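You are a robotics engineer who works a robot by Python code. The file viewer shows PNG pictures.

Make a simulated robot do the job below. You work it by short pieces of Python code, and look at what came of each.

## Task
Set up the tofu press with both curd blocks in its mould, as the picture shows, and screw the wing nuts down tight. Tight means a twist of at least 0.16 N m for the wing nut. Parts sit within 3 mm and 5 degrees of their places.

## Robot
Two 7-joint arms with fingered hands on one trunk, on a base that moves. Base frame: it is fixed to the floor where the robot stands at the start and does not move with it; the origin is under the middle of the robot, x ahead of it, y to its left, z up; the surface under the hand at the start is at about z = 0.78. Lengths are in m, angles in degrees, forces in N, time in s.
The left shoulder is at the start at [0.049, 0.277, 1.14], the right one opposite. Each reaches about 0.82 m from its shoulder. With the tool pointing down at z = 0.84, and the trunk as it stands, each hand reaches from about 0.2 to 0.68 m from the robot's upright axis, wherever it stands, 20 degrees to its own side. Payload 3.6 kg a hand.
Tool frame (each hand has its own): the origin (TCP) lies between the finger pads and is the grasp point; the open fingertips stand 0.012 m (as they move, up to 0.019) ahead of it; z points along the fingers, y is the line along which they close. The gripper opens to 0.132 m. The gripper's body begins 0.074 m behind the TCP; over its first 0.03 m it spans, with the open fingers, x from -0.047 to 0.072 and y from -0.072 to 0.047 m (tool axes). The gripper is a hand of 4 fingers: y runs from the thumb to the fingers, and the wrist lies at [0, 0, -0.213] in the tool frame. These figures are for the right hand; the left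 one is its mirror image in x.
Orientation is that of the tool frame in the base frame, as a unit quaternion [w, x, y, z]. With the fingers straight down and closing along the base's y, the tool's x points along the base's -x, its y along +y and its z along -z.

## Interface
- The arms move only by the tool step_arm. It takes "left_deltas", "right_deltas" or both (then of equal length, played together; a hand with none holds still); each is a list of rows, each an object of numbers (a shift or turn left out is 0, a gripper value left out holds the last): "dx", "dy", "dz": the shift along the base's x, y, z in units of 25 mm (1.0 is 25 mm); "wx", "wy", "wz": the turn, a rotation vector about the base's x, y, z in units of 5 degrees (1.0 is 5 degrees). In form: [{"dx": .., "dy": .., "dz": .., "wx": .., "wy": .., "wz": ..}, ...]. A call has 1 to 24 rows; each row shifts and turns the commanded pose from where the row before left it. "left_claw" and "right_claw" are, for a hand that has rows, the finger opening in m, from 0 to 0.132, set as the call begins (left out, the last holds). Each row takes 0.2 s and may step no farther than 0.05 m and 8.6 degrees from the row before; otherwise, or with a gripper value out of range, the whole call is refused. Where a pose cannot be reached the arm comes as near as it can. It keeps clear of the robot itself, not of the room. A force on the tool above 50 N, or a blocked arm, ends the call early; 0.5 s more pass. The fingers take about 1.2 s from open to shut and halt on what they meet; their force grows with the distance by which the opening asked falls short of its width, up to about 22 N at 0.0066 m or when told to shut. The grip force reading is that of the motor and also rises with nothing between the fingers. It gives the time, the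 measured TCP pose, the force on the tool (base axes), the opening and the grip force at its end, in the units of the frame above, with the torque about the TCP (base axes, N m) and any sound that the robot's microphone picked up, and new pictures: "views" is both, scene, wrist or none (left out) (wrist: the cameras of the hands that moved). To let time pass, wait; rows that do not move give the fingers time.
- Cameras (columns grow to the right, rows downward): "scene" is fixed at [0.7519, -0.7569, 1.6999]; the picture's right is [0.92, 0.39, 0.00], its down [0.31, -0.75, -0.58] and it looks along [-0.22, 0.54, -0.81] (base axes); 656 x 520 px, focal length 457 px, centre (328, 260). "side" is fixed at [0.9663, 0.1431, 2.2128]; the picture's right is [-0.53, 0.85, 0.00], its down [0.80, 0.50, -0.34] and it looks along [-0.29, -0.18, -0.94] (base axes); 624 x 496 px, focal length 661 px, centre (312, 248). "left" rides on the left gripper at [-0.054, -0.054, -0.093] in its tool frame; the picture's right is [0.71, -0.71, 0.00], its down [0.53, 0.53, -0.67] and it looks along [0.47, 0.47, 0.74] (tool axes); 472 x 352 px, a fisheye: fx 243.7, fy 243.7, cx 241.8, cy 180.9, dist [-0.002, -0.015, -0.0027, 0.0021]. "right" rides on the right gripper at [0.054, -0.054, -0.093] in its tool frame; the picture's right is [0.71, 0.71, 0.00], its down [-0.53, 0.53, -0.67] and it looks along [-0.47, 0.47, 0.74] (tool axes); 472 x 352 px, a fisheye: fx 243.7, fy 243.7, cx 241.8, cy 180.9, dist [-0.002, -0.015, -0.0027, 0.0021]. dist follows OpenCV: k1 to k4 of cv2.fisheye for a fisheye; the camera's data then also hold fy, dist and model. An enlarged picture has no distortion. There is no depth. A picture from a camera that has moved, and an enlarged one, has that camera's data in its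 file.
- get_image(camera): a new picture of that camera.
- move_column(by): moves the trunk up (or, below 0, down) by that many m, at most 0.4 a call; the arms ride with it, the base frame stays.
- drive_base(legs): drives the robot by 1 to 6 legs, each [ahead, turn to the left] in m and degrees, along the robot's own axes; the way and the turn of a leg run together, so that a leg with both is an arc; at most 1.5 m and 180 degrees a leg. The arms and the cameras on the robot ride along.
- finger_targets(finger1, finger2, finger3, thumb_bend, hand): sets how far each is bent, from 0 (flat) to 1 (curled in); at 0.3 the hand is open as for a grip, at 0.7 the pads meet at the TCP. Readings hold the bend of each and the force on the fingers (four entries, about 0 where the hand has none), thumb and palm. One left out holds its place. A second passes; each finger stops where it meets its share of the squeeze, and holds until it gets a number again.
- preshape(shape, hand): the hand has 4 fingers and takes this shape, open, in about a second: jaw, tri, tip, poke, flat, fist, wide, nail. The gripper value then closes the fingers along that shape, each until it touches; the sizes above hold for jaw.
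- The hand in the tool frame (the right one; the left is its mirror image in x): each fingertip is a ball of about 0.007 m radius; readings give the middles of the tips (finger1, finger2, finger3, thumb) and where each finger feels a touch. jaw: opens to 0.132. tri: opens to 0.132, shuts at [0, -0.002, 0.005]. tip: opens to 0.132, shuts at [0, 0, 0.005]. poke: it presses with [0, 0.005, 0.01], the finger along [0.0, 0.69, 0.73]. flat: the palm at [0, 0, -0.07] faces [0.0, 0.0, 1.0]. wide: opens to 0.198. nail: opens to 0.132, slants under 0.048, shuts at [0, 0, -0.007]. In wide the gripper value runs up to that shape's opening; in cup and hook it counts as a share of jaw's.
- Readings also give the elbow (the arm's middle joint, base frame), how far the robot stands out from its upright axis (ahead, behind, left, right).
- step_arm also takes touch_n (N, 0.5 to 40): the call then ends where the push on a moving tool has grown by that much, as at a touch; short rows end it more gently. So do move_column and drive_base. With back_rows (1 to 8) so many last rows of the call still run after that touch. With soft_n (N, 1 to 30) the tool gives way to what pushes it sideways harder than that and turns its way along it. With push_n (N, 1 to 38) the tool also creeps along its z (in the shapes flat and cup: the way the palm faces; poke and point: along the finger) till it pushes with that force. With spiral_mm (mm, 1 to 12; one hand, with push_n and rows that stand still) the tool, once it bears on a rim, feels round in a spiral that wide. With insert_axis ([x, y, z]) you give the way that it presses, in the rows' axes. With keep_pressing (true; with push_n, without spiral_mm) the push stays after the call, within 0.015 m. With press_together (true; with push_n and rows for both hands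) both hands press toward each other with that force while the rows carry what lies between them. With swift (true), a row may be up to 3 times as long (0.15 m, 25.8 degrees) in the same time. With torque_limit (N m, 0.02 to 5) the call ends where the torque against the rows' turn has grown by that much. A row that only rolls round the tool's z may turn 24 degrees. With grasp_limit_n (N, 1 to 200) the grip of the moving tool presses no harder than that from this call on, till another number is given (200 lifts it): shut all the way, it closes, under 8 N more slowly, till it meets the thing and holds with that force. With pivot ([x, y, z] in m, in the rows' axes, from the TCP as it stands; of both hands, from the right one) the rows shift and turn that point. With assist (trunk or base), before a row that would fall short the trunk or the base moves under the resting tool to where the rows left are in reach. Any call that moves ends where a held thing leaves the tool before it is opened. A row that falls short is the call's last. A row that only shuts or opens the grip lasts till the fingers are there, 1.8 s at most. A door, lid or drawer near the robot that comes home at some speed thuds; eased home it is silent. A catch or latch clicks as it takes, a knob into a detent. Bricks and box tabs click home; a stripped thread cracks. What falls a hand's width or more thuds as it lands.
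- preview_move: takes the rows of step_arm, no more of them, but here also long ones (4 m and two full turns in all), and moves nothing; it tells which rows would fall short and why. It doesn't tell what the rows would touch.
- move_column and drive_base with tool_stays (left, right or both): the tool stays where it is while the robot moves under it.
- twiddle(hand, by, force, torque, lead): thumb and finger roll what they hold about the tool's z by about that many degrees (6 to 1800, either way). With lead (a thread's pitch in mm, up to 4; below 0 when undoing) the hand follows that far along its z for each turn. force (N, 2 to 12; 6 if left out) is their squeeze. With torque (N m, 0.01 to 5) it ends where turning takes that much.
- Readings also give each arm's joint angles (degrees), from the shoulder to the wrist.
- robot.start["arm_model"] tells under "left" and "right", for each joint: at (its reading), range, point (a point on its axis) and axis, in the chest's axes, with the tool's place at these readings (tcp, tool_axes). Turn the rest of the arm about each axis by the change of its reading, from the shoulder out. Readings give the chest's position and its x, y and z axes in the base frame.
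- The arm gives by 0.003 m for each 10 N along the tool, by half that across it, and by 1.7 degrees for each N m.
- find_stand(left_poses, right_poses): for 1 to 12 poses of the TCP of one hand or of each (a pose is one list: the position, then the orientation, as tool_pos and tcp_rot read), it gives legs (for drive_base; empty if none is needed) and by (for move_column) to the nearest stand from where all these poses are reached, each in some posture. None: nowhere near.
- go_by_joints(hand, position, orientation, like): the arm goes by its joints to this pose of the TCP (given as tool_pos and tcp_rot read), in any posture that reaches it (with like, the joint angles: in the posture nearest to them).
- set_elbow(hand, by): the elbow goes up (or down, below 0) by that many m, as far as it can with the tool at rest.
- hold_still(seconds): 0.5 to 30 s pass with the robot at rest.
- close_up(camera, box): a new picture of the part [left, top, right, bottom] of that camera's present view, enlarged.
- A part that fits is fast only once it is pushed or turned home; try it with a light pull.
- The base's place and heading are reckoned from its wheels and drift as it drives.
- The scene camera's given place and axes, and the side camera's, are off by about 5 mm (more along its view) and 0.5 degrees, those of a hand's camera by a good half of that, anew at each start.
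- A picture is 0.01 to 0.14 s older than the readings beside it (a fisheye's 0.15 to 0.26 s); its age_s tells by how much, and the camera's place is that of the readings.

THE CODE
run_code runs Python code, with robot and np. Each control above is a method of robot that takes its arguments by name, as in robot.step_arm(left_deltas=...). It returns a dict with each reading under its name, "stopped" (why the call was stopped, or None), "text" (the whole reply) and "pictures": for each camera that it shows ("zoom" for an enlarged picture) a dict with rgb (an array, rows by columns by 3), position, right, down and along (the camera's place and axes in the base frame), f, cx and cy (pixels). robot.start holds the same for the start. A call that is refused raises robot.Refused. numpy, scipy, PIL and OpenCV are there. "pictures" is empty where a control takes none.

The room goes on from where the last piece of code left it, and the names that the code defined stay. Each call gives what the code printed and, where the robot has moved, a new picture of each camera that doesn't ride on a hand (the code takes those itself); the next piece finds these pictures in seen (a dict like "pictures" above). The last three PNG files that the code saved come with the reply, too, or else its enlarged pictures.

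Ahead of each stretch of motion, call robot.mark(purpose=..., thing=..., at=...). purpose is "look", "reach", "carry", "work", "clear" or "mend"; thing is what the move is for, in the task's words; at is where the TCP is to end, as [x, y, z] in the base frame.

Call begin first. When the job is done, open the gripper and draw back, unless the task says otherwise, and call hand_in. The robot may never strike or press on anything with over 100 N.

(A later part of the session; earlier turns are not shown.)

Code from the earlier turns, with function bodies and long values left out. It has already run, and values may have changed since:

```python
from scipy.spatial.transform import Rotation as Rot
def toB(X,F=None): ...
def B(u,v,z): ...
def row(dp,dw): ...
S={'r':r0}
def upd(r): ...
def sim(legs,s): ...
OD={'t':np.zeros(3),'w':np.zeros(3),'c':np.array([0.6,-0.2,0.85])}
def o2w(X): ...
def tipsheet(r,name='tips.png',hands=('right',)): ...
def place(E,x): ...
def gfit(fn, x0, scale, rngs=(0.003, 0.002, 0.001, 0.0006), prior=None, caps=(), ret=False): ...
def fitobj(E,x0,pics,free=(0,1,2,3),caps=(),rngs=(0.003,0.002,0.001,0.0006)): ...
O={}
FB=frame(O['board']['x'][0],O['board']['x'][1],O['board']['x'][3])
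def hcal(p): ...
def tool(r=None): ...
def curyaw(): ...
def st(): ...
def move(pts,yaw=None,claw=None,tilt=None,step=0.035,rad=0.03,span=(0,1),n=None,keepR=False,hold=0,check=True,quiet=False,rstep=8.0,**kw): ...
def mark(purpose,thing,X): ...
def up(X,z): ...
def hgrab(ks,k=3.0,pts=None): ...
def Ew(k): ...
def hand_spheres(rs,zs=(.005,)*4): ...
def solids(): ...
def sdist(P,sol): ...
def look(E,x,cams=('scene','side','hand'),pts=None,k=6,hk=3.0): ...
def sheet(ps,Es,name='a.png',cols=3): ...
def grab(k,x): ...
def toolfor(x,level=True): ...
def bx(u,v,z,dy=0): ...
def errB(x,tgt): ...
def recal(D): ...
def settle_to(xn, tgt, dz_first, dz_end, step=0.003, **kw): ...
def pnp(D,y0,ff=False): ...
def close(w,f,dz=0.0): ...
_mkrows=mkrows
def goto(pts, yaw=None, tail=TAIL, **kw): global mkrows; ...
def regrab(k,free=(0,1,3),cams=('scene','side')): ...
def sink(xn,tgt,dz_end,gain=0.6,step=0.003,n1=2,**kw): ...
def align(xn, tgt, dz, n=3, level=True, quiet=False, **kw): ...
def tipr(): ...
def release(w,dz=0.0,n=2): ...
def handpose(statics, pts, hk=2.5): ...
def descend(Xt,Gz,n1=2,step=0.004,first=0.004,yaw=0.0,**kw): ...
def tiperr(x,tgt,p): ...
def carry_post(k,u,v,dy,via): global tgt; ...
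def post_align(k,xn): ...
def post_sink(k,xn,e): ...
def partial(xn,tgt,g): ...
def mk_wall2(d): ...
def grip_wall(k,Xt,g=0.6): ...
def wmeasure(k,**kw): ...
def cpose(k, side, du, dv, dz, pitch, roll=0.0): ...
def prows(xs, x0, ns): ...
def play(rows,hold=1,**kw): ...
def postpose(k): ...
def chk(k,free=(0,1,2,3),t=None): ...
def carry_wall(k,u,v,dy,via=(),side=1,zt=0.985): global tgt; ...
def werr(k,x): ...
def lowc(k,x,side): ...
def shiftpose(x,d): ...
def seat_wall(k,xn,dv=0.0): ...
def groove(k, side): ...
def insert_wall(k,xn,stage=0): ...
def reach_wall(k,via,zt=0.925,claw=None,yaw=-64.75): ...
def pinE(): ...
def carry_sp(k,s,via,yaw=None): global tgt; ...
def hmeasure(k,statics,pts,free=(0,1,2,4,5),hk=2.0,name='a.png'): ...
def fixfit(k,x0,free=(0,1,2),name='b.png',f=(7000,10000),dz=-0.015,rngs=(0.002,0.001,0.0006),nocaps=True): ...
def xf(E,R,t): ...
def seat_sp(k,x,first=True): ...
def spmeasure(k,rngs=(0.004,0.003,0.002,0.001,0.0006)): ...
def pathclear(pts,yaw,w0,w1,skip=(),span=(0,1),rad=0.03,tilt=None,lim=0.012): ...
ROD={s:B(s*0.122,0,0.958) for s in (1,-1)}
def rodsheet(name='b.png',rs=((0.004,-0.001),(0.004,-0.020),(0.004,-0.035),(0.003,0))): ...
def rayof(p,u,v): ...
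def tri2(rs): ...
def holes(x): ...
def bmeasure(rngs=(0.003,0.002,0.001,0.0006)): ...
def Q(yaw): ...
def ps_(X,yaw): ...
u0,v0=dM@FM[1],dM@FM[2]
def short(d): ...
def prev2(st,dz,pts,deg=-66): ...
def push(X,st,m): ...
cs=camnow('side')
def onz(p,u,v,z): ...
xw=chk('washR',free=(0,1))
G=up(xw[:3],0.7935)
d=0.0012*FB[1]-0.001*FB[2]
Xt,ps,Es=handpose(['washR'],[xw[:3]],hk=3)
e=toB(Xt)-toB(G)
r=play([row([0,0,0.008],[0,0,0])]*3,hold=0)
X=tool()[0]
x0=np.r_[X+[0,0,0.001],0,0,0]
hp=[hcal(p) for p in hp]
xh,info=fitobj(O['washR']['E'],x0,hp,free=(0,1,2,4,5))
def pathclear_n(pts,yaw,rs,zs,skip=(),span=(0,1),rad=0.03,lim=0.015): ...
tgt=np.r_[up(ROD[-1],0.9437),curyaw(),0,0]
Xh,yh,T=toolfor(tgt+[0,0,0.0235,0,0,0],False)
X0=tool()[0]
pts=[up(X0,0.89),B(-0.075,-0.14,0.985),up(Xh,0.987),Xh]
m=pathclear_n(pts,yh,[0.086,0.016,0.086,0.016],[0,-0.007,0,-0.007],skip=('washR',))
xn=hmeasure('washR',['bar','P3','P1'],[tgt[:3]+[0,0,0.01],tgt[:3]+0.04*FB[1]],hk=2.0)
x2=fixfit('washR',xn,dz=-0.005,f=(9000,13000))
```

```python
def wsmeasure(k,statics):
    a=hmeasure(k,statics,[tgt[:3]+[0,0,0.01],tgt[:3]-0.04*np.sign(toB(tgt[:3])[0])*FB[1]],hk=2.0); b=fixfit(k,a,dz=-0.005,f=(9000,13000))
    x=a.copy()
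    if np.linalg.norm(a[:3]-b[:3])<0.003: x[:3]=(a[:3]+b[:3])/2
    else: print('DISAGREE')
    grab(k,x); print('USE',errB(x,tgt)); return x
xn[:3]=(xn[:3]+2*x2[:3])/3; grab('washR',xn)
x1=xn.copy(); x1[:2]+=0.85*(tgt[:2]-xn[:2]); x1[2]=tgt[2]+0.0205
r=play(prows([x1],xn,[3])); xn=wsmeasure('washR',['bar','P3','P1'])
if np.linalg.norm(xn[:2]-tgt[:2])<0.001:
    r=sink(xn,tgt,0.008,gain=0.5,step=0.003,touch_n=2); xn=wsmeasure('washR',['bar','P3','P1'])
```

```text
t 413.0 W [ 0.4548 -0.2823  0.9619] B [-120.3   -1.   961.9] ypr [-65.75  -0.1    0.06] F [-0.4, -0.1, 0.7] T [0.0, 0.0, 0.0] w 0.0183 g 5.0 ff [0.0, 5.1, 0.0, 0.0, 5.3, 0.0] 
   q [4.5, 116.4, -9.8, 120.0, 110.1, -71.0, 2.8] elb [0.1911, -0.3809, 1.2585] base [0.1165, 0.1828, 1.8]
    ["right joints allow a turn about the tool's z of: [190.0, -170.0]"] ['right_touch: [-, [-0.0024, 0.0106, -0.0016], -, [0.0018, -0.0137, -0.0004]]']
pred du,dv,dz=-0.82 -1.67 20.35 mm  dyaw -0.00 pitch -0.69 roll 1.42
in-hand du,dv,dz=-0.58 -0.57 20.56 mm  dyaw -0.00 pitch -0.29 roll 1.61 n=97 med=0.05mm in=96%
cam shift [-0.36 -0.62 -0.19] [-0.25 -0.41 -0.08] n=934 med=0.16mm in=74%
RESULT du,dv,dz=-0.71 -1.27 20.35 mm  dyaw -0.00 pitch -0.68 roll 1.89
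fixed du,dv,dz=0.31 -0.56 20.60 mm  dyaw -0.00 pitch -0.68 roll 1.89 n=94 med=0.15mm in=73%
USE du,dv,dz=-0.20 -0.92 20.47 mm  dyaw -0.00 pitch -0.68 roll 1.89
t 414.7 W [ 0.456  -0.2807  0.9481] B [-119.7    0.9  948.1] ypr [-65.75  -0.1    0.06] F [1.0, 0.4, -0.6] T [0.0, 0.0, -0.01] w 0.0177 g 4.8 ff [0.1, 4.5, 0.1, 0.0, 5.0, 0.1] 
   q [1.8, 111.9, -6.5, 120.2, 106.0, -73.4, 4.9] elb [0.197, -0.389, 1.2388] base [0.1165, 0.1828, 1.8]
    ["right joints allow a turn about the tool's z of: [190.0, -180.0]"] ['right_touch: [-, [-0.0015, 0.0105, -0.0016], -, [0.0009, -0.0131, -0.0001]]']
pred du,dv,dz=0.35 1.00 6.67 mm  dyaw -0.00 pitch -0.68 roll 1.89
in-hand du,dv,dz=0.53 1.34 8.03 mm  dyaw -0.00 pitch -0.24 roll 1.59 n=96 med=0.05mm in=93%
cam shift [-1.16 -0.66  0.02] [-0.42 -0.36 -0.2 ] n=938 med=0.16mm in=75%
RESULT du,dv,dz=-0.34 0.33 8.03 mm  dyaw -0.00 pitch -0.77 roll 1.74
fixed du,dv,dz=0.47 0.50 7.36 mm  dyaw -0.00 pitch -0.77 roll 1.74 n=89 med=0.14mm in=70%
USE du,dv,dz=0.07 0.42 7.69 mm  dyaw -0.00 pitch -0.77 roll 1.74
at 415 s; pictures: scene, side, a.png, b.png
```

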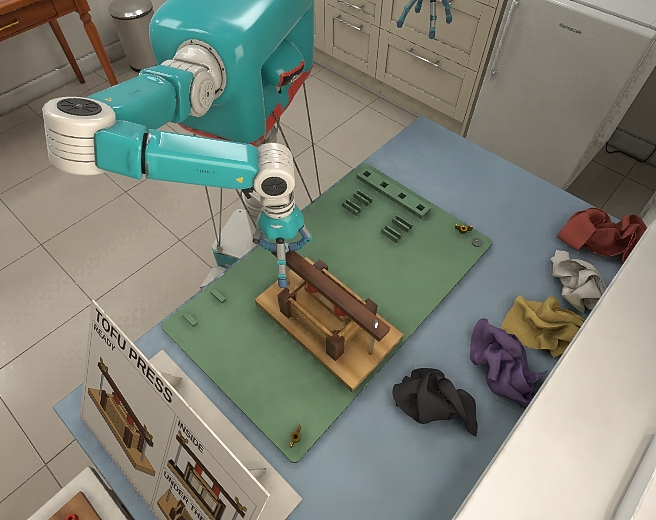

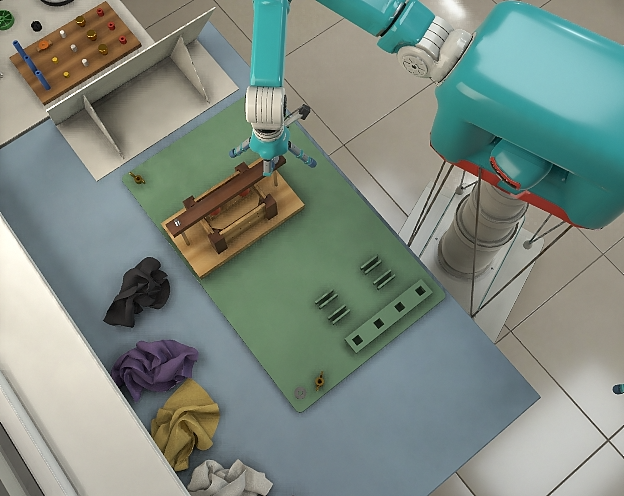

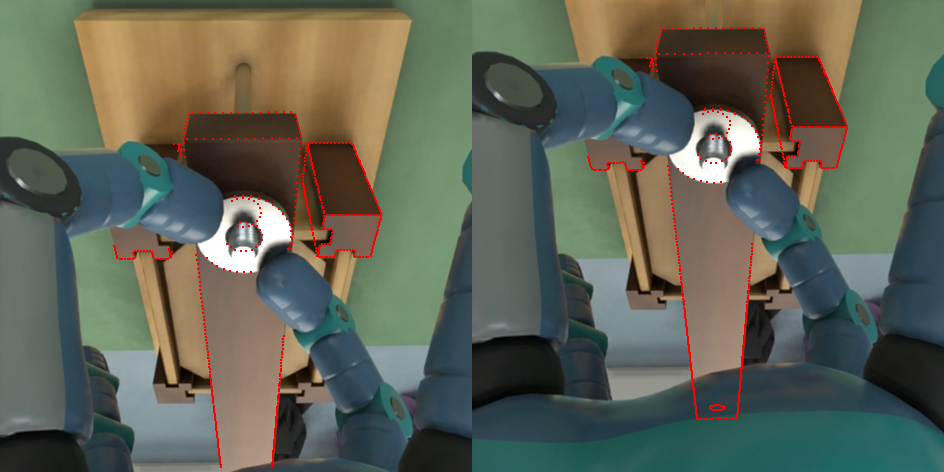

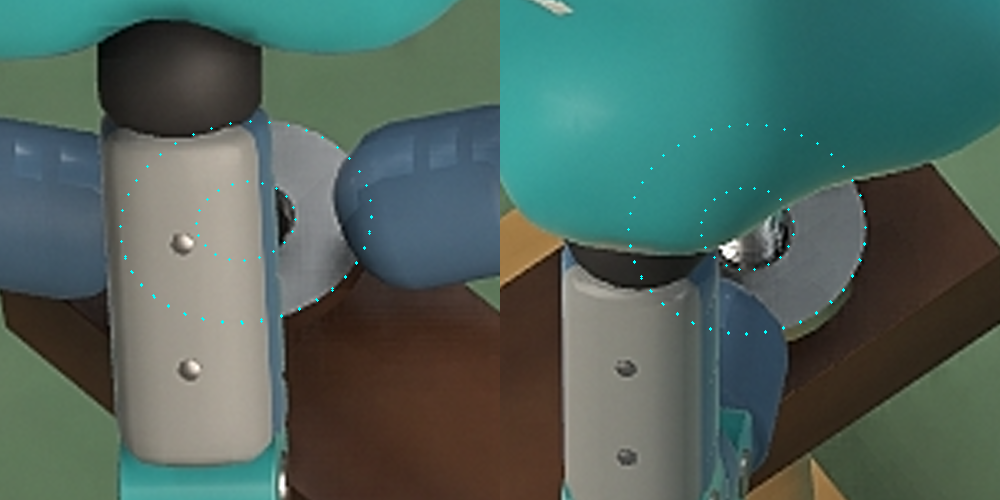

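```python
r=sink(xn,tgt,0.0016,gain=0.5,step=0.003,touch_n=1.5)
mark('clear','washer',tool()[0]+[0,0,0.04])
r=release(0.036,n=3); O['washR']['x']=np.r_[tgt[:3],0,0,0]
h0,hp=hgrab(None,2.5,[tgt[:3]]); sheet([hcal(p) for p in hp],[Ew('washR')]); print(r['right_fingertips'])
```

```text
STOPPED: stopped in row 4 (right hand): the force on the tool changed by as much as was asked; the commanded pose now lies on the row's line, as far along as the tool got
t 416.0 W [ 0.4559 -0.2801  0.9481] B [-120.     1.5  948.1] ypr [-65.75  -0.1    0.06] F [-1.6, -0.4, 0.0] T [0.01, -0.03, 0.0] w 0.0174 g 4.6 ff [0.0, 3.7, 0.0, 0.0, 6.1, 0.0] 
   q [2.5, 109.7, -5.8, 120.2, 104.6, -75.5, 5.6] elb [0.1954, -0.3947, 1.2251] base [0.1165, 0.1828, 1.8]
    ["right joints allow a turn about the tool's z of: [190.0, -180.0]", "stopped in row 4 (right hand): the force on the tool changed by as much as was asked; the commanded pose now lies on the row's line, as far along as the tool got"] ['right_touch: [-, [-0.001, 0.0104, -0.0017], -, [0.0004, -0.0143, 0.0]]']
released: w 0.0363 tips [96.4 25.1 94.2 24.2] ff [0.0, 0.0, 0.0, 0.0, 0.0, 0.0] None F [0.9, -0.1, -0.6]
[[0.0964, 0.0002, -0.0095], [-0.0004, 0.0251, -0.0078], [-0.0942, -0.0002, -0.0075], [0.0, -0.0242, -0.0068]]
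at 418 s; pictures: scene, side, a.png
```

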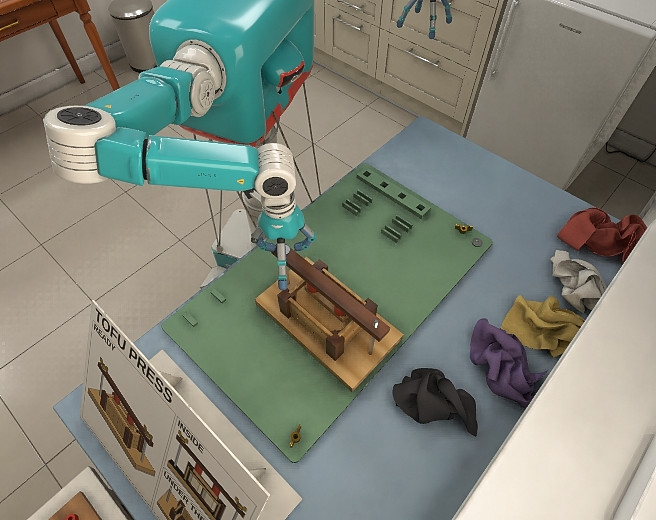

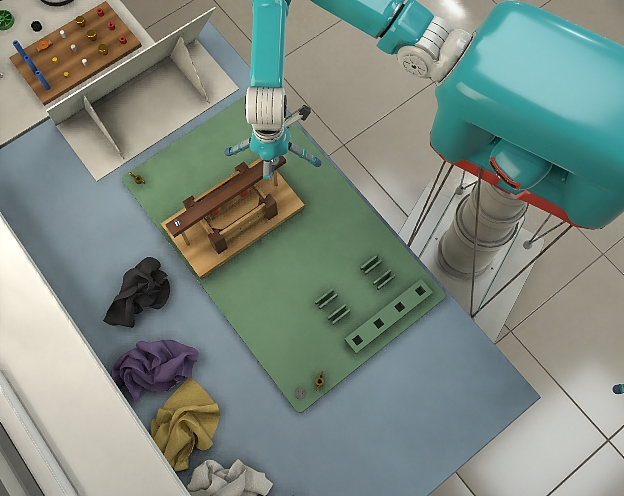

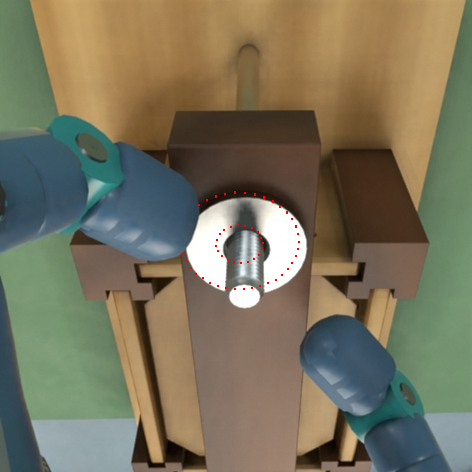

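```python
X0=tool()[0]; mark('clear','washer',up(X0,1.01))
r=move([up(X0,1.01)],step=0.02)
legs=[[0.0,73.5],[-0.058,0.0],[0.0,-48.0]]
sm=sim(legs,(u0,v0,21.55)); print(np.round(sm[-1],3),sm[:,3].max())
mark('reach','washer',up(O['washL']['x'][:3],0.794))
r=upd(robot.drive_base(legs=legs)); print(r.get('stopped')); S['yaw']+=25.5; curyaw(); st()
print([(j.get('range')) for j in (robot.start['arm_model']['right']['joints'] if 'joints' in robot.start['arm_model']['right'] else [])])
```

```text
t 419.3 W [ 0.4565 -0.2807  1.0077] B [-119.3    1.1 1007.7] ypr [-65.75  -0.1    0.06] F [0.2, 0.6, -0.3] T [0.01, 0.03, -0.02] w 0.0363 g 0.0 ff [0.1, 0.0, 0.0, 0.0, 0.1, 0.0] 
   q [12.8, 120.6, -12.6, 118.0, 116.9, -75.4, -0.2] elb [0.1836, -0.3693, 1.2808] base [0.1165, 0.1828, 1.8]
    ["right joints allow a turn about the tool's z of: [190.0, -170.0]"] []
[-0.589  0.267 47.05  -0.249] -0.2487325834863766
None
t 426.0 W [ 0.6055 -0.1643  1.007 ] B [ -21.6  163.1 1007. ] ypr [-41.36  -0.11   0.04] F [1.0, 0.1, -0.5] T [0.0, -0.01, 0.0] w 0.0363 g 0.0 ff [0.0, 0.0, 0.0, 0.0, 0.1, 0.1] 
   q [12.6, 120.4, -12.3, 118.0, 116.7, -75.7, 0.0] elb [0.3942, -0.3572, 1.2797] base [0.1058, 0.1126, 26.1]
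[]
at 426 s; pictures: scene, side
```

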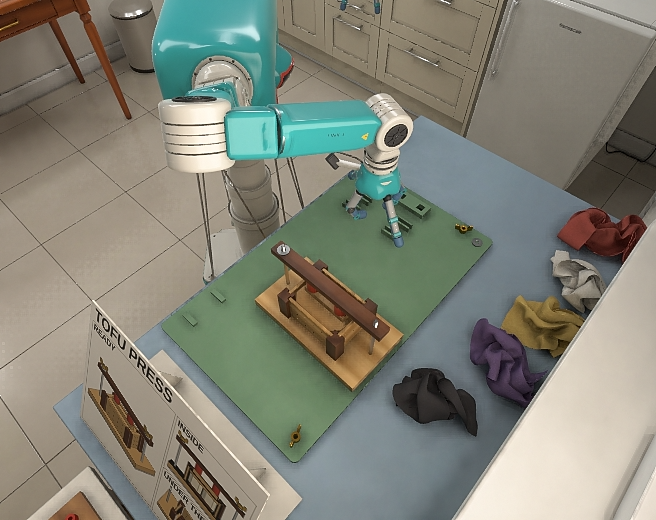

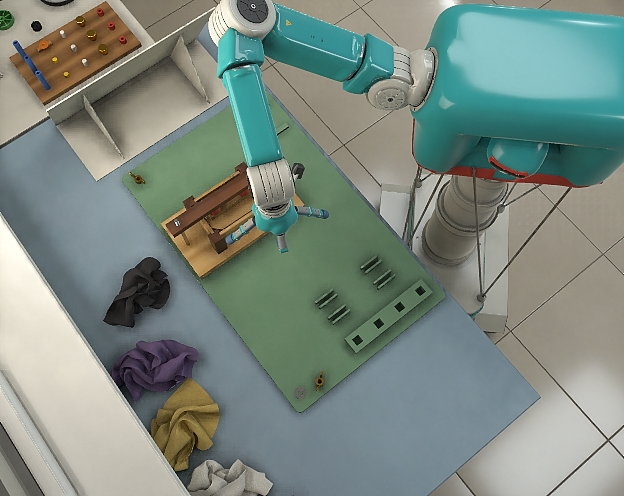

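```python
print(OD); print(robot.start['arm_model']['right'] if not isinstance(robot.start['arm_model']['right'],dict) else {k:v for k,v in robot.start['arm_model']['right'].items()})
V=tipsheet(S['r'])
def handpose2(statics,pts,hk=1.6,rngs=(0.008,0.005,0.003,0.002,0.001,0.0006),prior=[.01]*3+[.006,.006,.03]):
    h0,hp=hgrab(None,hk,pts); Es=np.vstack([Ew(k) for k in statics]); base=[hcal(p) for p in hp]; X,R=tool()
    def mv(p,y):
        q=dict(p); Q=Rot.from_rotvec(y[3:]).as_matrix(); q['position']=X+Q@(p['position']-X)+y[:3]
        for a in ('right','down','along'): q[a]=Q@p[a]
        return q
    y,info=gfit(lambda y:[(mv(p,y),Es) for p in base],np.zeros(6),[.001]*3+[.003]*3,rngs=rngs,prior=prior)
    ps=[mv(p,y) for p in base]; print('hand-cam shift',np.round(y[:3]*1000,2),np.round(np.degrees(y[3:]),2),info); sheet(ps,[Es]); return y
y=handpose2(['board','bar','P1','P2','P3','P4','washL','nutL','spL','spR'],[B(0,0.04,0.88),B(0.1,0.05,0.85),O['washL']['x'][:3]],hk=2)
```

```text
{'t': array([ 0.002 , -0.0009,  0.0004]), 'w': array([0.    , 0.    , 0.0001]), 'c': array([ 0.6 , -0.2 ,  0.85])}
{'at': [72.89, 58.8, -39.27, 91.98, 88.3, -115.22, -43.39], 'range': [[-66.0, 170.0], [-23.0, 147.0], [-147.0, 147.0], [2.0, 144.0], [-164.0, 164.0], [-115.0, 115.0], [-172.0, 172.0]], 'point': [[0.0188, -0.2146, 0.0015], [0.038, -0.2784, 0.0151], [0.1049, -0.3439, 0.0138], [0.2793, -0.4781, 0.0241], [0.3564, -0.4372, 0.0656], [0.4747, -0.3083, 0.1536], [0.4768, -0.3083, 0.0987]], 'axis': [[-0.0003, -0.9553, 0.2955], [-0.2932, -0.2825, -0.9134], [0.7146, -0.6994, -0.0131], [-0.3061, -0.3295, 0.8932], [0.6039, 0.6581, 0.4497], [0.7266, -0.6865, 0.0289], [0.0392, -0.0006, -0.9992]], 'slides': [False, False, False, False, False, False, False], 'tcp': [0.483, -0.3084, -0.0591],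 'tool_axes': [[-0.9992, -0.0006, -0.0392], [-0.0006, 1.0, -0.0006], [0.0392, -0.0006, -0.9992]]}
hand-cam shift [-1.58 -2.63 -1.11] [-0.41 -0.13 -0.39] n=1861 med=0.20mm in=60%
at 426 s; pictures: tips.png, a.png
```

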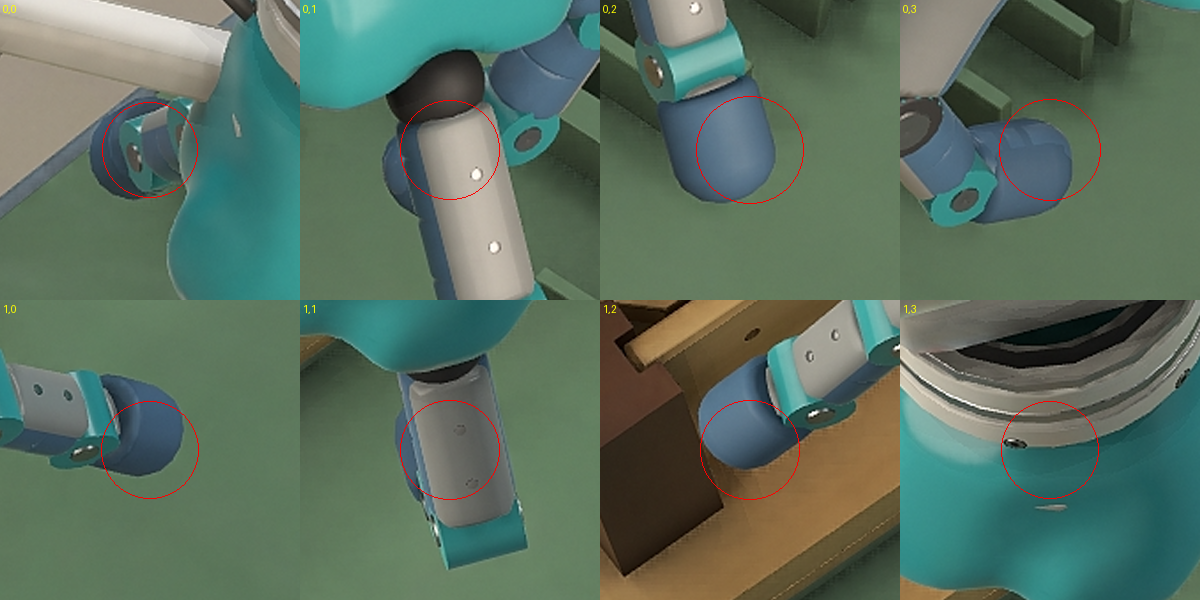

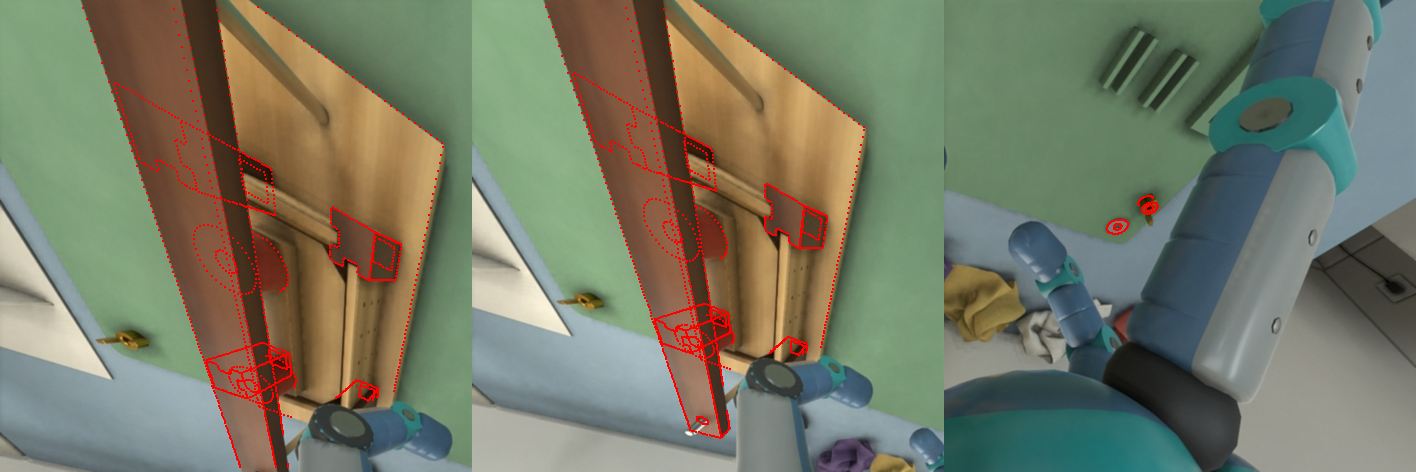

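```python
Xo=np.array(S['r']['right_tool_pos']); Xw=o2w(Xo)+[-0.0026,-0.0034,0]
OD['w']=OD['w']+np.array([0,0,np.radians(-0.3)]); OD['c']=Xo.copy(); OD['t']=Xw-Xo; print(OD,tool()[0],curyaw())
for nm,uv in (('yellow',(212,385)),('yellow2',(218,400)),('purple',(197,350)),('white',(240,462)),('matcorner',(301,411))): print(nm,np.round(toB(onz(cs,*uv,0.80))*1000))
xw=chk('washL',free=(0,1)); O['washL']['x']=xw; G=up(xw[:3],0.808)
pts=[up((tool()[0]+2*G)/3,0.95),up(G,0.87),G]
m=pathclear_n(pts,-66,[0.096,0.025,0.096,0.025],[-0.008,-0.007,-0.008,-0.007],skip=('washL',)); assert m>4
mark('reach','washer',up(G,0.7895))
goto(pts,yaw=-66,span=(0,0.8),tail=[0.008,0.005,0.003,0.002])
y=handpose2(['washL','nutL'],[xw[:3],O['nutL']['x'][:3]],hk=2.5,rngs=(0.005,0.003,0.002,0.001,0.0006),prior=[.004]*3+[.004]*3)
Xt=tool()[0]+y[:3]; print('true err',np.round((toB(Xt)-toB(G))*1000,1))
```

```text
{'t': array([-0.0006, -0.0043,  0.0004]), 'w': array([ 0.    ,  0.    , -0.0051]), 'c': array([ 0.6035, -0.1634,  1.0066])} [ 0.6029 -0.1677  1.007 ] -41.66145300737217
yellow [256. 290. 800.]
yellow2 [263. 323. 800.]
purple [240. 208. 800.]
white [297. 453. 800.]
matcorner [137. 446. 800.]
washL B [115.62 414.17 -24.74] [20.92  0.    0.  ] n=156 med=0.07mm in=94%
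{}
t 430.5 W [0.8236 0.0218 0.8081] B [115.7 414.7 808.1] ypr [-65.96   0.06   0.1 ] F [1.0, -0.2, 1.0] T [-0.01, -0.02, -0.02] w 0.0363 g 0.1 ff [0.1, 0.0, 0.1, 0.0, 0.1, 0.0] 
   q [65.6, 42.7, -52.9, 43.3, 73.0, -85.2, 12.0] elb [0.5755, -0.12, 1.0557] base [0.1058, 0.1126, 26.0]
    ["right joints allow a turn about the tool's z of: [160.0, -180.0]"] []
   err [0.1 0.6 0.1]
hand-cam shift [ 0.44 -1.66  1.53] [-0.73  0.13 -0.17] n=246 med=0.08mm in=93%
true err [ 1.1 -0.8  1.6]
at 431 s; pictures: scene, side, a.png
```

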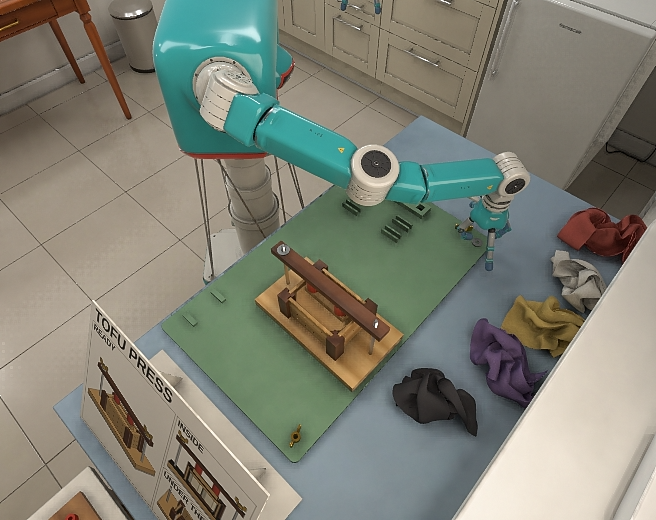

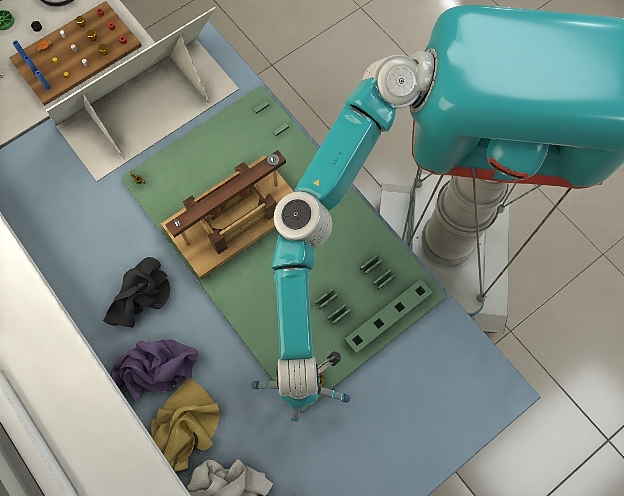

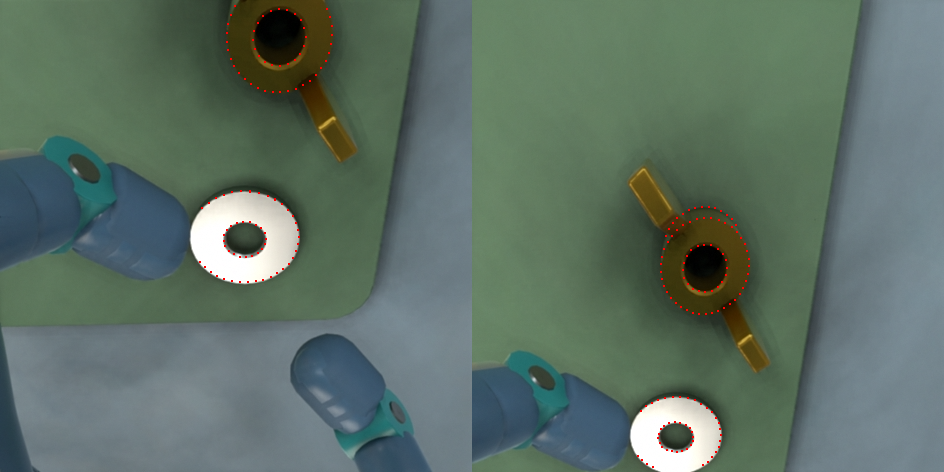

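```python
G=up(xw[:3],0.7925)
Xm=0.65*Xt+0.35*tool()[0]; Xm[:2]=G[:2]+0.6*(Xm[:2]-G[:2])
r=descend(Xm,G,n1=2,step=0.003,first=0.006,touch_n=2.5)
y=handpose2(['washL','nutL'],[xw[:3],O['nutL']['x'][:3]],hk=2.5,rngs=(0.004,0.002,0.001,0.0006),prior=[.003]*3+[.004]*3)
e=toB(tool()[0]+y[:3])-toB(G); print('true err',np.round(e*1000,1),e[:2]@[-0.707,0.707])
if abs(e[:2]@[-0.707,0.707])<0.0014:
    r=play([{'dx':0.0}]*4,hold=0,push_n=3); print(r['right_fingertips'])
    r=play([{'dx':0.0}]*4,hold=0,push_n=3,right_claw=0.0,grasp_limit_n=5); print(r['right_fingertips'])
    h0,hp=hgrab(None,3,[xw[:3]]); sheet([hcal(p) for p in hp],[Ew('washL')],cols=3)
```

```text
t 432.1 W [0.8233 0.0226 0.7913] B [115.2 415.4 791.3] ypr [-65.96   0.06   0.1 ] F [0.2, 0.3, -0.1] T [0.01, 0.03, 0.03] w 0.0363 g 0.2 ff [0.0, 0.1, 0.1, 0.0, 0.0, 0.1] 
   q [64.9, 41.0, -53.0, 40.6, 72.4, -83.3, 10.7] elb [0.5742, -0.1149, 1.0449] base [0.1058, 0.1126, 26.0]
    ["right joints allow a turn about the tool's z of: [160.0, -180.0]"] []
   err [-0.5  1.2 -1.2] tips [96.4 25.1 93.4 24.2]
hand-cam shift [-0.12 -2.2   0.96] [-0.18 -0.26 -0.32] n=224 med=0.09mm in=99%
true err [ 0.2 -0.9 -0.3] -0.0007799748188636394
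t 433.1 W [0.8238 0.0219 0.788 ] B [115.9 414.9 788. ] ypr [-65.96   0.03   0.25] F [-0.5, 0.5, 3.6] T [0.0, 0.02, -0.01] w 0.0365 g 0.0 ff [0.1, 1.4, 0.1, 0.0, 1.7, 0.0] 
   q [64.6, 40.8, -53.0, 40.4, 72.3, -82.9, 10.6] elb [0.573, -0.1104, 1.0464] base [0.1058, 0.1126, 26.1]
    ["right joints allow a turn about the tool's z of: [160.0, -180.0]"] ['right_mean force: [0.07, 0.03, 0.51]', 'right_touch: [-, [-0.0001, 0.0199, -0.0007], -, [0.0001, -0.0237, 0.0001]]']
[[0.0964, 0.0002, -0.0095], [-0.0004, 0.0251, -0.0078], [-0.0934, -0.0002, -0.0077], [0.0, -0.0242, -0.0068]]
t 434.4 W [0.8238 0.0222 0.7875] B [115.8 415.2 787.5] ypr [-65.96   0.03   0.25] F [0.9, 0.8, 2.5] T [0.01, -0.02, -0.02] w 0.0237 g 4.7 ff [0.0, 4.1, 0.0, 0.0, 3.0, 0.1] 
   q [64.6, 40.8, -53.0, 40.3, 72.3, -82.8, 10.6] elb [0.573, -0.1104, 1.0464] base [0.1058, 0.1126, 26.1]
    ["right joints allow a turn about the tool's z of: [160.0, -180.0]"] ['right_mean force: [0.21, -0.03, 2.8]', 'right_touch: [-, [0.0004, 0.0128, -0.0039], -, [-0.0001, -0.0132, -0.0044]]']
[[0.0933, 0.0001, -0.007], [-0.0004, 0.0175, -0.0077], [-0.09, 0.0, -0.0043], [-0.0007, -0.0184, -0.0087]]
at 434 s; pictures: scene, side, a.png
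```

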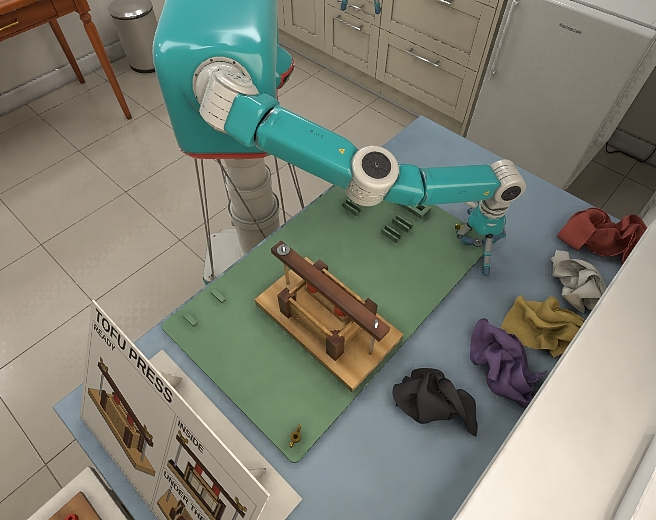

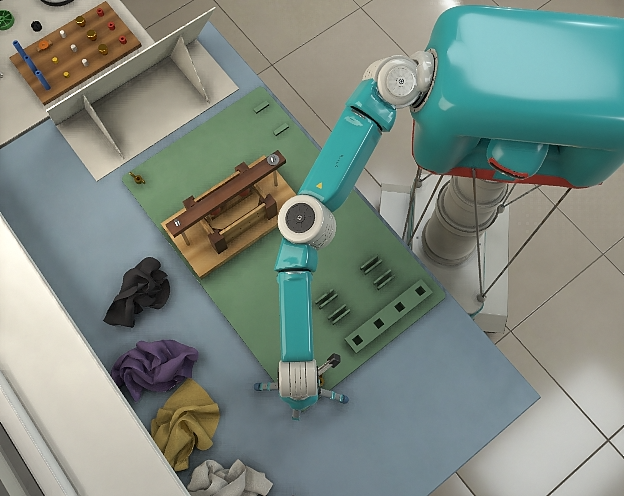

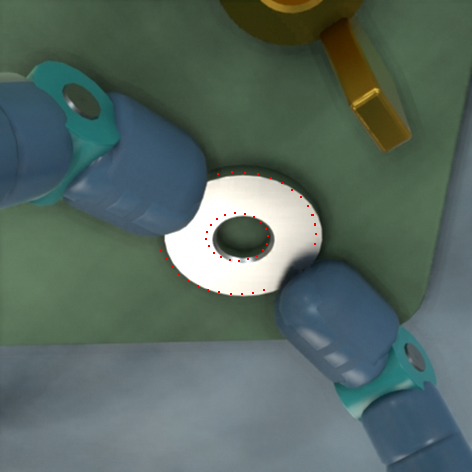

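```python
mark('carry','washer',up(ROD[1],0.945))
r=play([row([0,0,0.008],[0,0,0])]*3,hold=0); print(r['right_fingertips'])
X=tool()[0]; x0=np.r_[X+[0,0,0.004],0,0,0]
h0,hp=hgrab(None,3,[X]); hp=[hcal(p) for p in hp]
xh,info=fitobj(O['washL']['E'],x0,hp,free=(0,1,2,4,5)); print(np.round((xh[:3]-X)*1000,2),xh[3:],info)
sheet(hp+look(None,x0,cams=('scene',)),[place(O['washL']['E'],xh)],cols=3)
```

```text
t 435.4 W [0.824  0.0215 0.8116] B [116.2 414.6 811.6] ypr [-65.96   0.06   0.1 ] F [-0.2, 0.3, 0.1] T [-0.01, 0.02, -0.02] w 0.0221 g 4.5 ff [0.0, 3.6, 0.0, 0.0, 3.7, 0.0] 
   q [65.5, 42.8, -52.3, 43.7, 72.6, -85.5, 12.1] elb [0.5727, -0.124, 1.0572] base [0.1058, 0.1126, 26.1]
    ["right joints allow a turn about the tool's z of: [160.0, -180.0]"] ['right_touch: [-, [0.0, 0.0115, -0.0014], -, [-0.0002, -0.014, -0.0019]]']
[[0.0798, 0.0002, 0.0025], [0.0003, 0.0168, -0.0069], [-0.0802, -0.0005, 0.0017], [0.0001, -0.0181, -0.0068]]
[-0.54 -0.92  1.96] [ 0.     -0.5654  0.3001] n=55 med=0.02mm in=98%
at 435 s; pictures: scene, side, a.png
```

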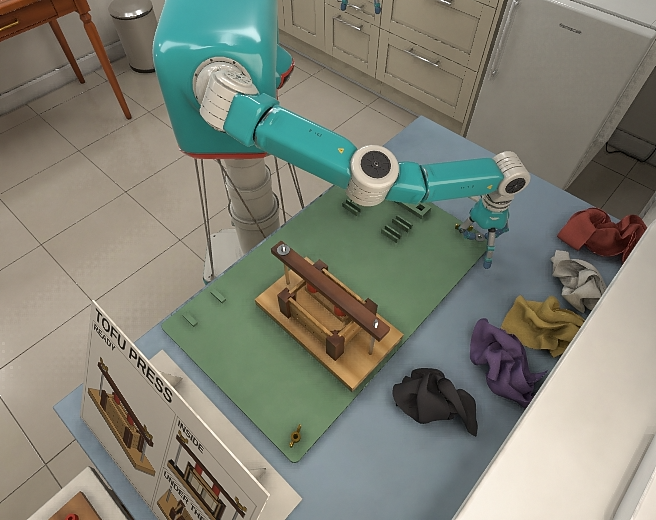

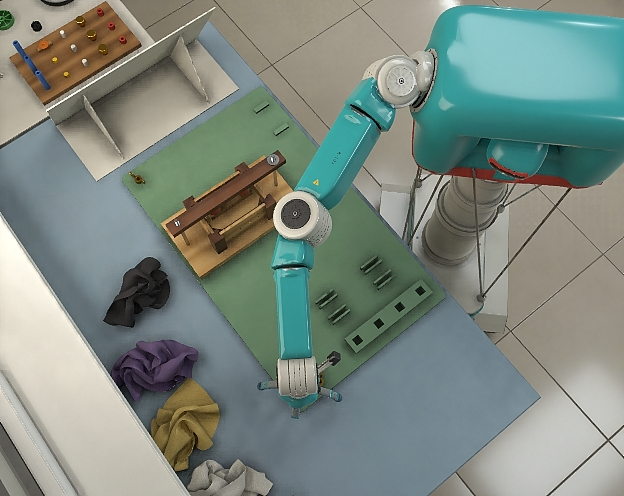

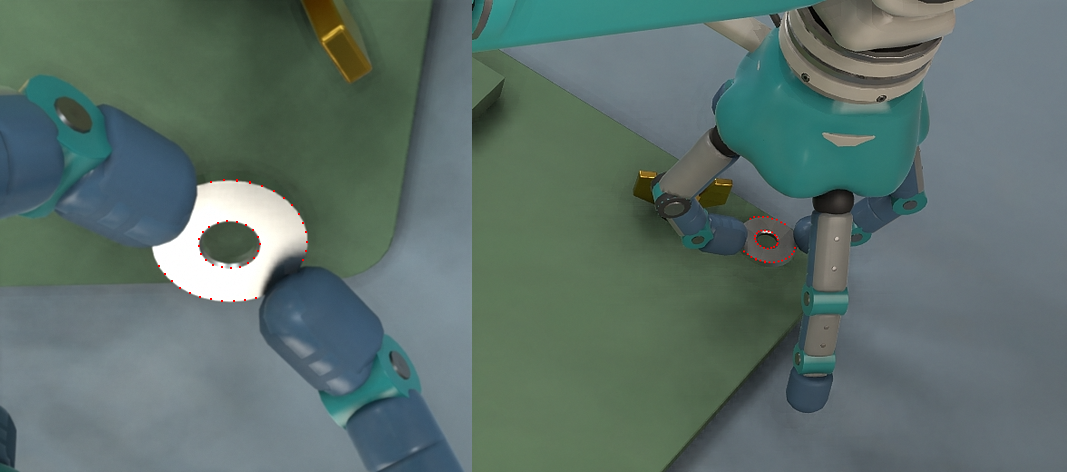

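```python
xh[3]=curyaw(); grab('washL',xh)
tgt=np.r_[up(ROD[1],0.9437),curyaw(),0,0]; Xh,yh,T=toolfor(tgt+[0,0,0.0235,0,0,0],False); X0=tool()[0]
pts=[X0+[-0.004,-0.006,0.04],B(0.12,0.16,0.985),up(Xh,0.987),Xh]
m=pathclear_n(pts,yh,[0.080,0.017,0.080,0.017],[0.003,-0.007,0.003,-0.007],skip=('washL',)); assert m>4
goto(pts,yaw=yh,rad=0.03,step=0.03,tail=[0.006,0.004,0.003,0.002])
xn=wsmeasure('washL',['bar','P2','P4','board'])
```

```text
{'rod': (10.6, 'tip4', 42, 43)}
t 440.1 W [ 0.6819 -0.3662  0.9642] B [121.9   1.7 964.2] ypr [-65.96   0.06   0.1 ] F [-0.2, 0.4, 0.2] T [0.02, 0.02, 0.01] w 0.0215 g 4.7 ff [0.0, 3.2, 0.0, 0.1, 3.4, 0.0] 
   q [23.7, 115.9, -44.5, 83.8, 118.8, -73.1, -16.5] elb [0.4005, -0.3724, 1.2483] base [0.1058, 0.1126, 26.1]
    ["right joints allow a turn about the tool's z of: [190.0, -150.0]"] ['right_touch: [-, [-0.0003, 0.0109, -0.0012], -, [-0.0001, -0.0137, -0.002]]']
   err [-0.2  0.4 -1.1]
pred du,dv,dz=-0.20 0.41 22.44 mm  dyaw 0.00 pitch -0.57 roll 0.30
in-hand du,dv,dz=-1.36 0.88 23.49 mm  dyaw 0.00 pitch 0.08 roll 0.58 n=110 med=0.06mm in=96%
cam shift [0.31 0.18 1.48] [-0.29 -0.09 -0.17] n=826 med=0.07mm in=89%
RESULT du,dv,dz=-1.15 1.18 24.97 mm  dyaw 0.00 pitch -0.22 roll 0.55
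fixed du,dv,dz=-1.28 1.01 22.80 mm  dyaw 0.00 pitch -0.22 roll 0.55 n=75 med=0.13mm in=72%
USE du,dv,dz=-1.22 1.09 23.88 mm  dyaw 0.00 pitch -0.22 roll 0.55
at 440 s; pictures: scene, side, a.png, b.png
```

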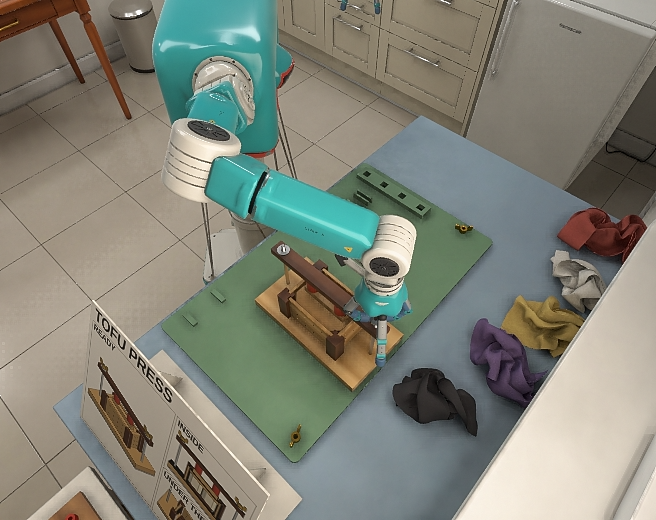

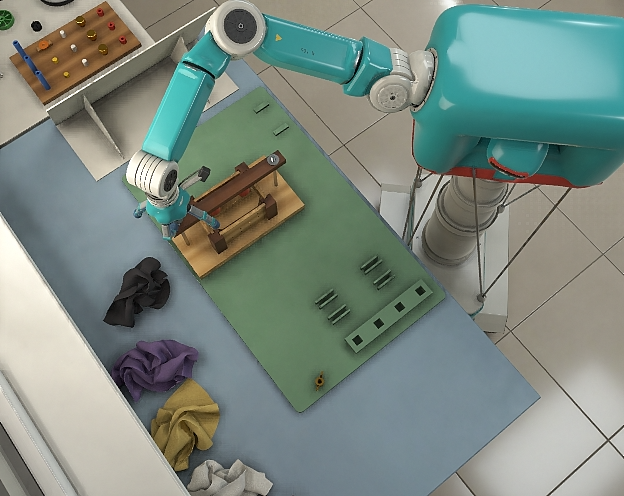

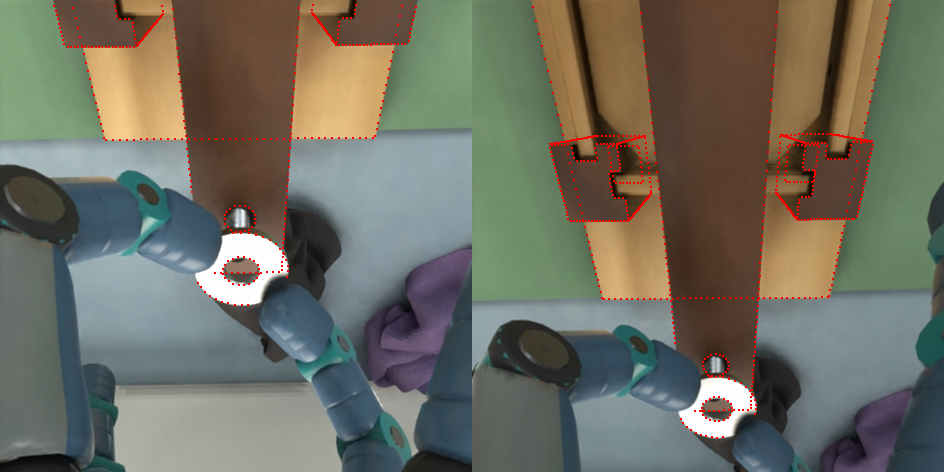

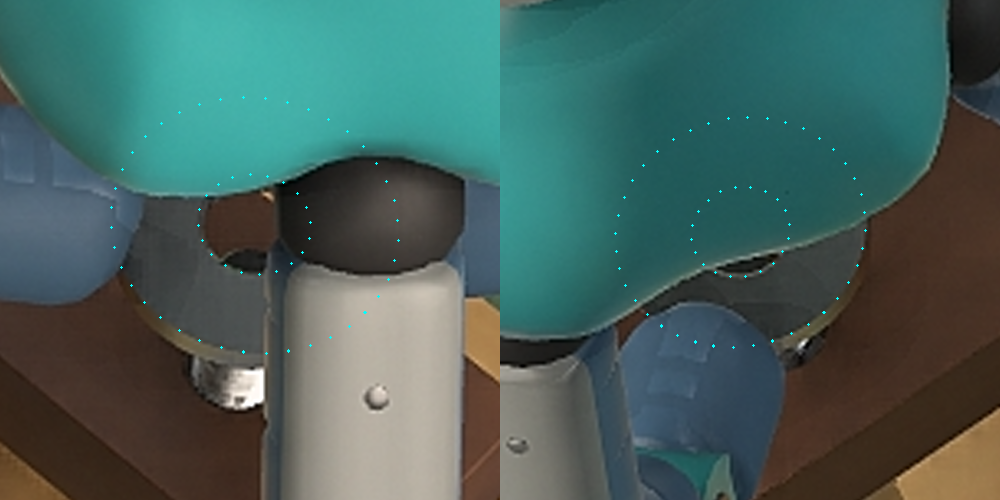

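```python
xn[2]=tgt[2]+0.023; grab('washL',xn)
x1=xn.copy(); x1[:2]+=0.8*(tgt[:2]-xn[:2]); x1[2]=tgt[2]+0.020
r=play(prows([x1],xn,[2])); xn=wsmeasure('washL',['bar','P2','P4','board'])
if np.linalg.norm(xn[:2]-tgt[:2])<0.001:
    r=sink(xn,tgt,0.0025,gain=0.5,step=0.003,touch_n=1.5); xn=wsmeasure('washL',['bar','P2','P4','board'])
```

```text
t 440.8 W [ 0.6823 -0.3661  0.9614] B [122.2   2.  961.4] ypr [-65.96   0.06   0.1 ] F [-0.1, 0.7, 0.1] T [0.01, -0.03, 0.03] w 0.0215 g 4.9 ff [0.1, 3.3, 0.0, 0.0, 3.5, 0.0] 
   q [23.5, 115.7, -44.7, 83.9, 118.6, -72.8, -16.4] elb [0.4017, -0.3761, 1.2457] base [0.1058, 0.1126, 26.1]
    ["right joints allow a turn about the tool's z of: [190.0, -150.0]"] ['right_touch: [-, [-0.0006, 0.0124, -0.0012], -, [0.0001, -0.014, -0.0017]]']
pred du,dv,dz=-0.88 1.33 20.20 mm  dyaw 0.00 pitch -0.22 roll 0.55
in-hand du,dv,dz=-0.40 1.03 20.32 mm  dyaw 0.00 pitch -0.17 roll 0.63 n=108 med=0.06mm in=94%
cam shift [-0.43  0.41  1.29] [-0.31 -0.09 -0.21] n=836 med=0.07mm in=85%
RESULT du,dv,dz=-0.96 1.27 21.61 mm  dyaw 0.00 pitch -0.49 roll 0.59
fixed du,dv,dz=-1.18 1.09 19.88 mm  dyaw 0.00 pitch -0.49 roll 0.59 n=79 med=0.10mm in=67%
USE du,dv,dz=-1.07 1.18 20.75 mm  dyaw 0.00 pitch -0.49 roll 0.59
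at 441 s; pictures: scene, side, a.png, b.png
```

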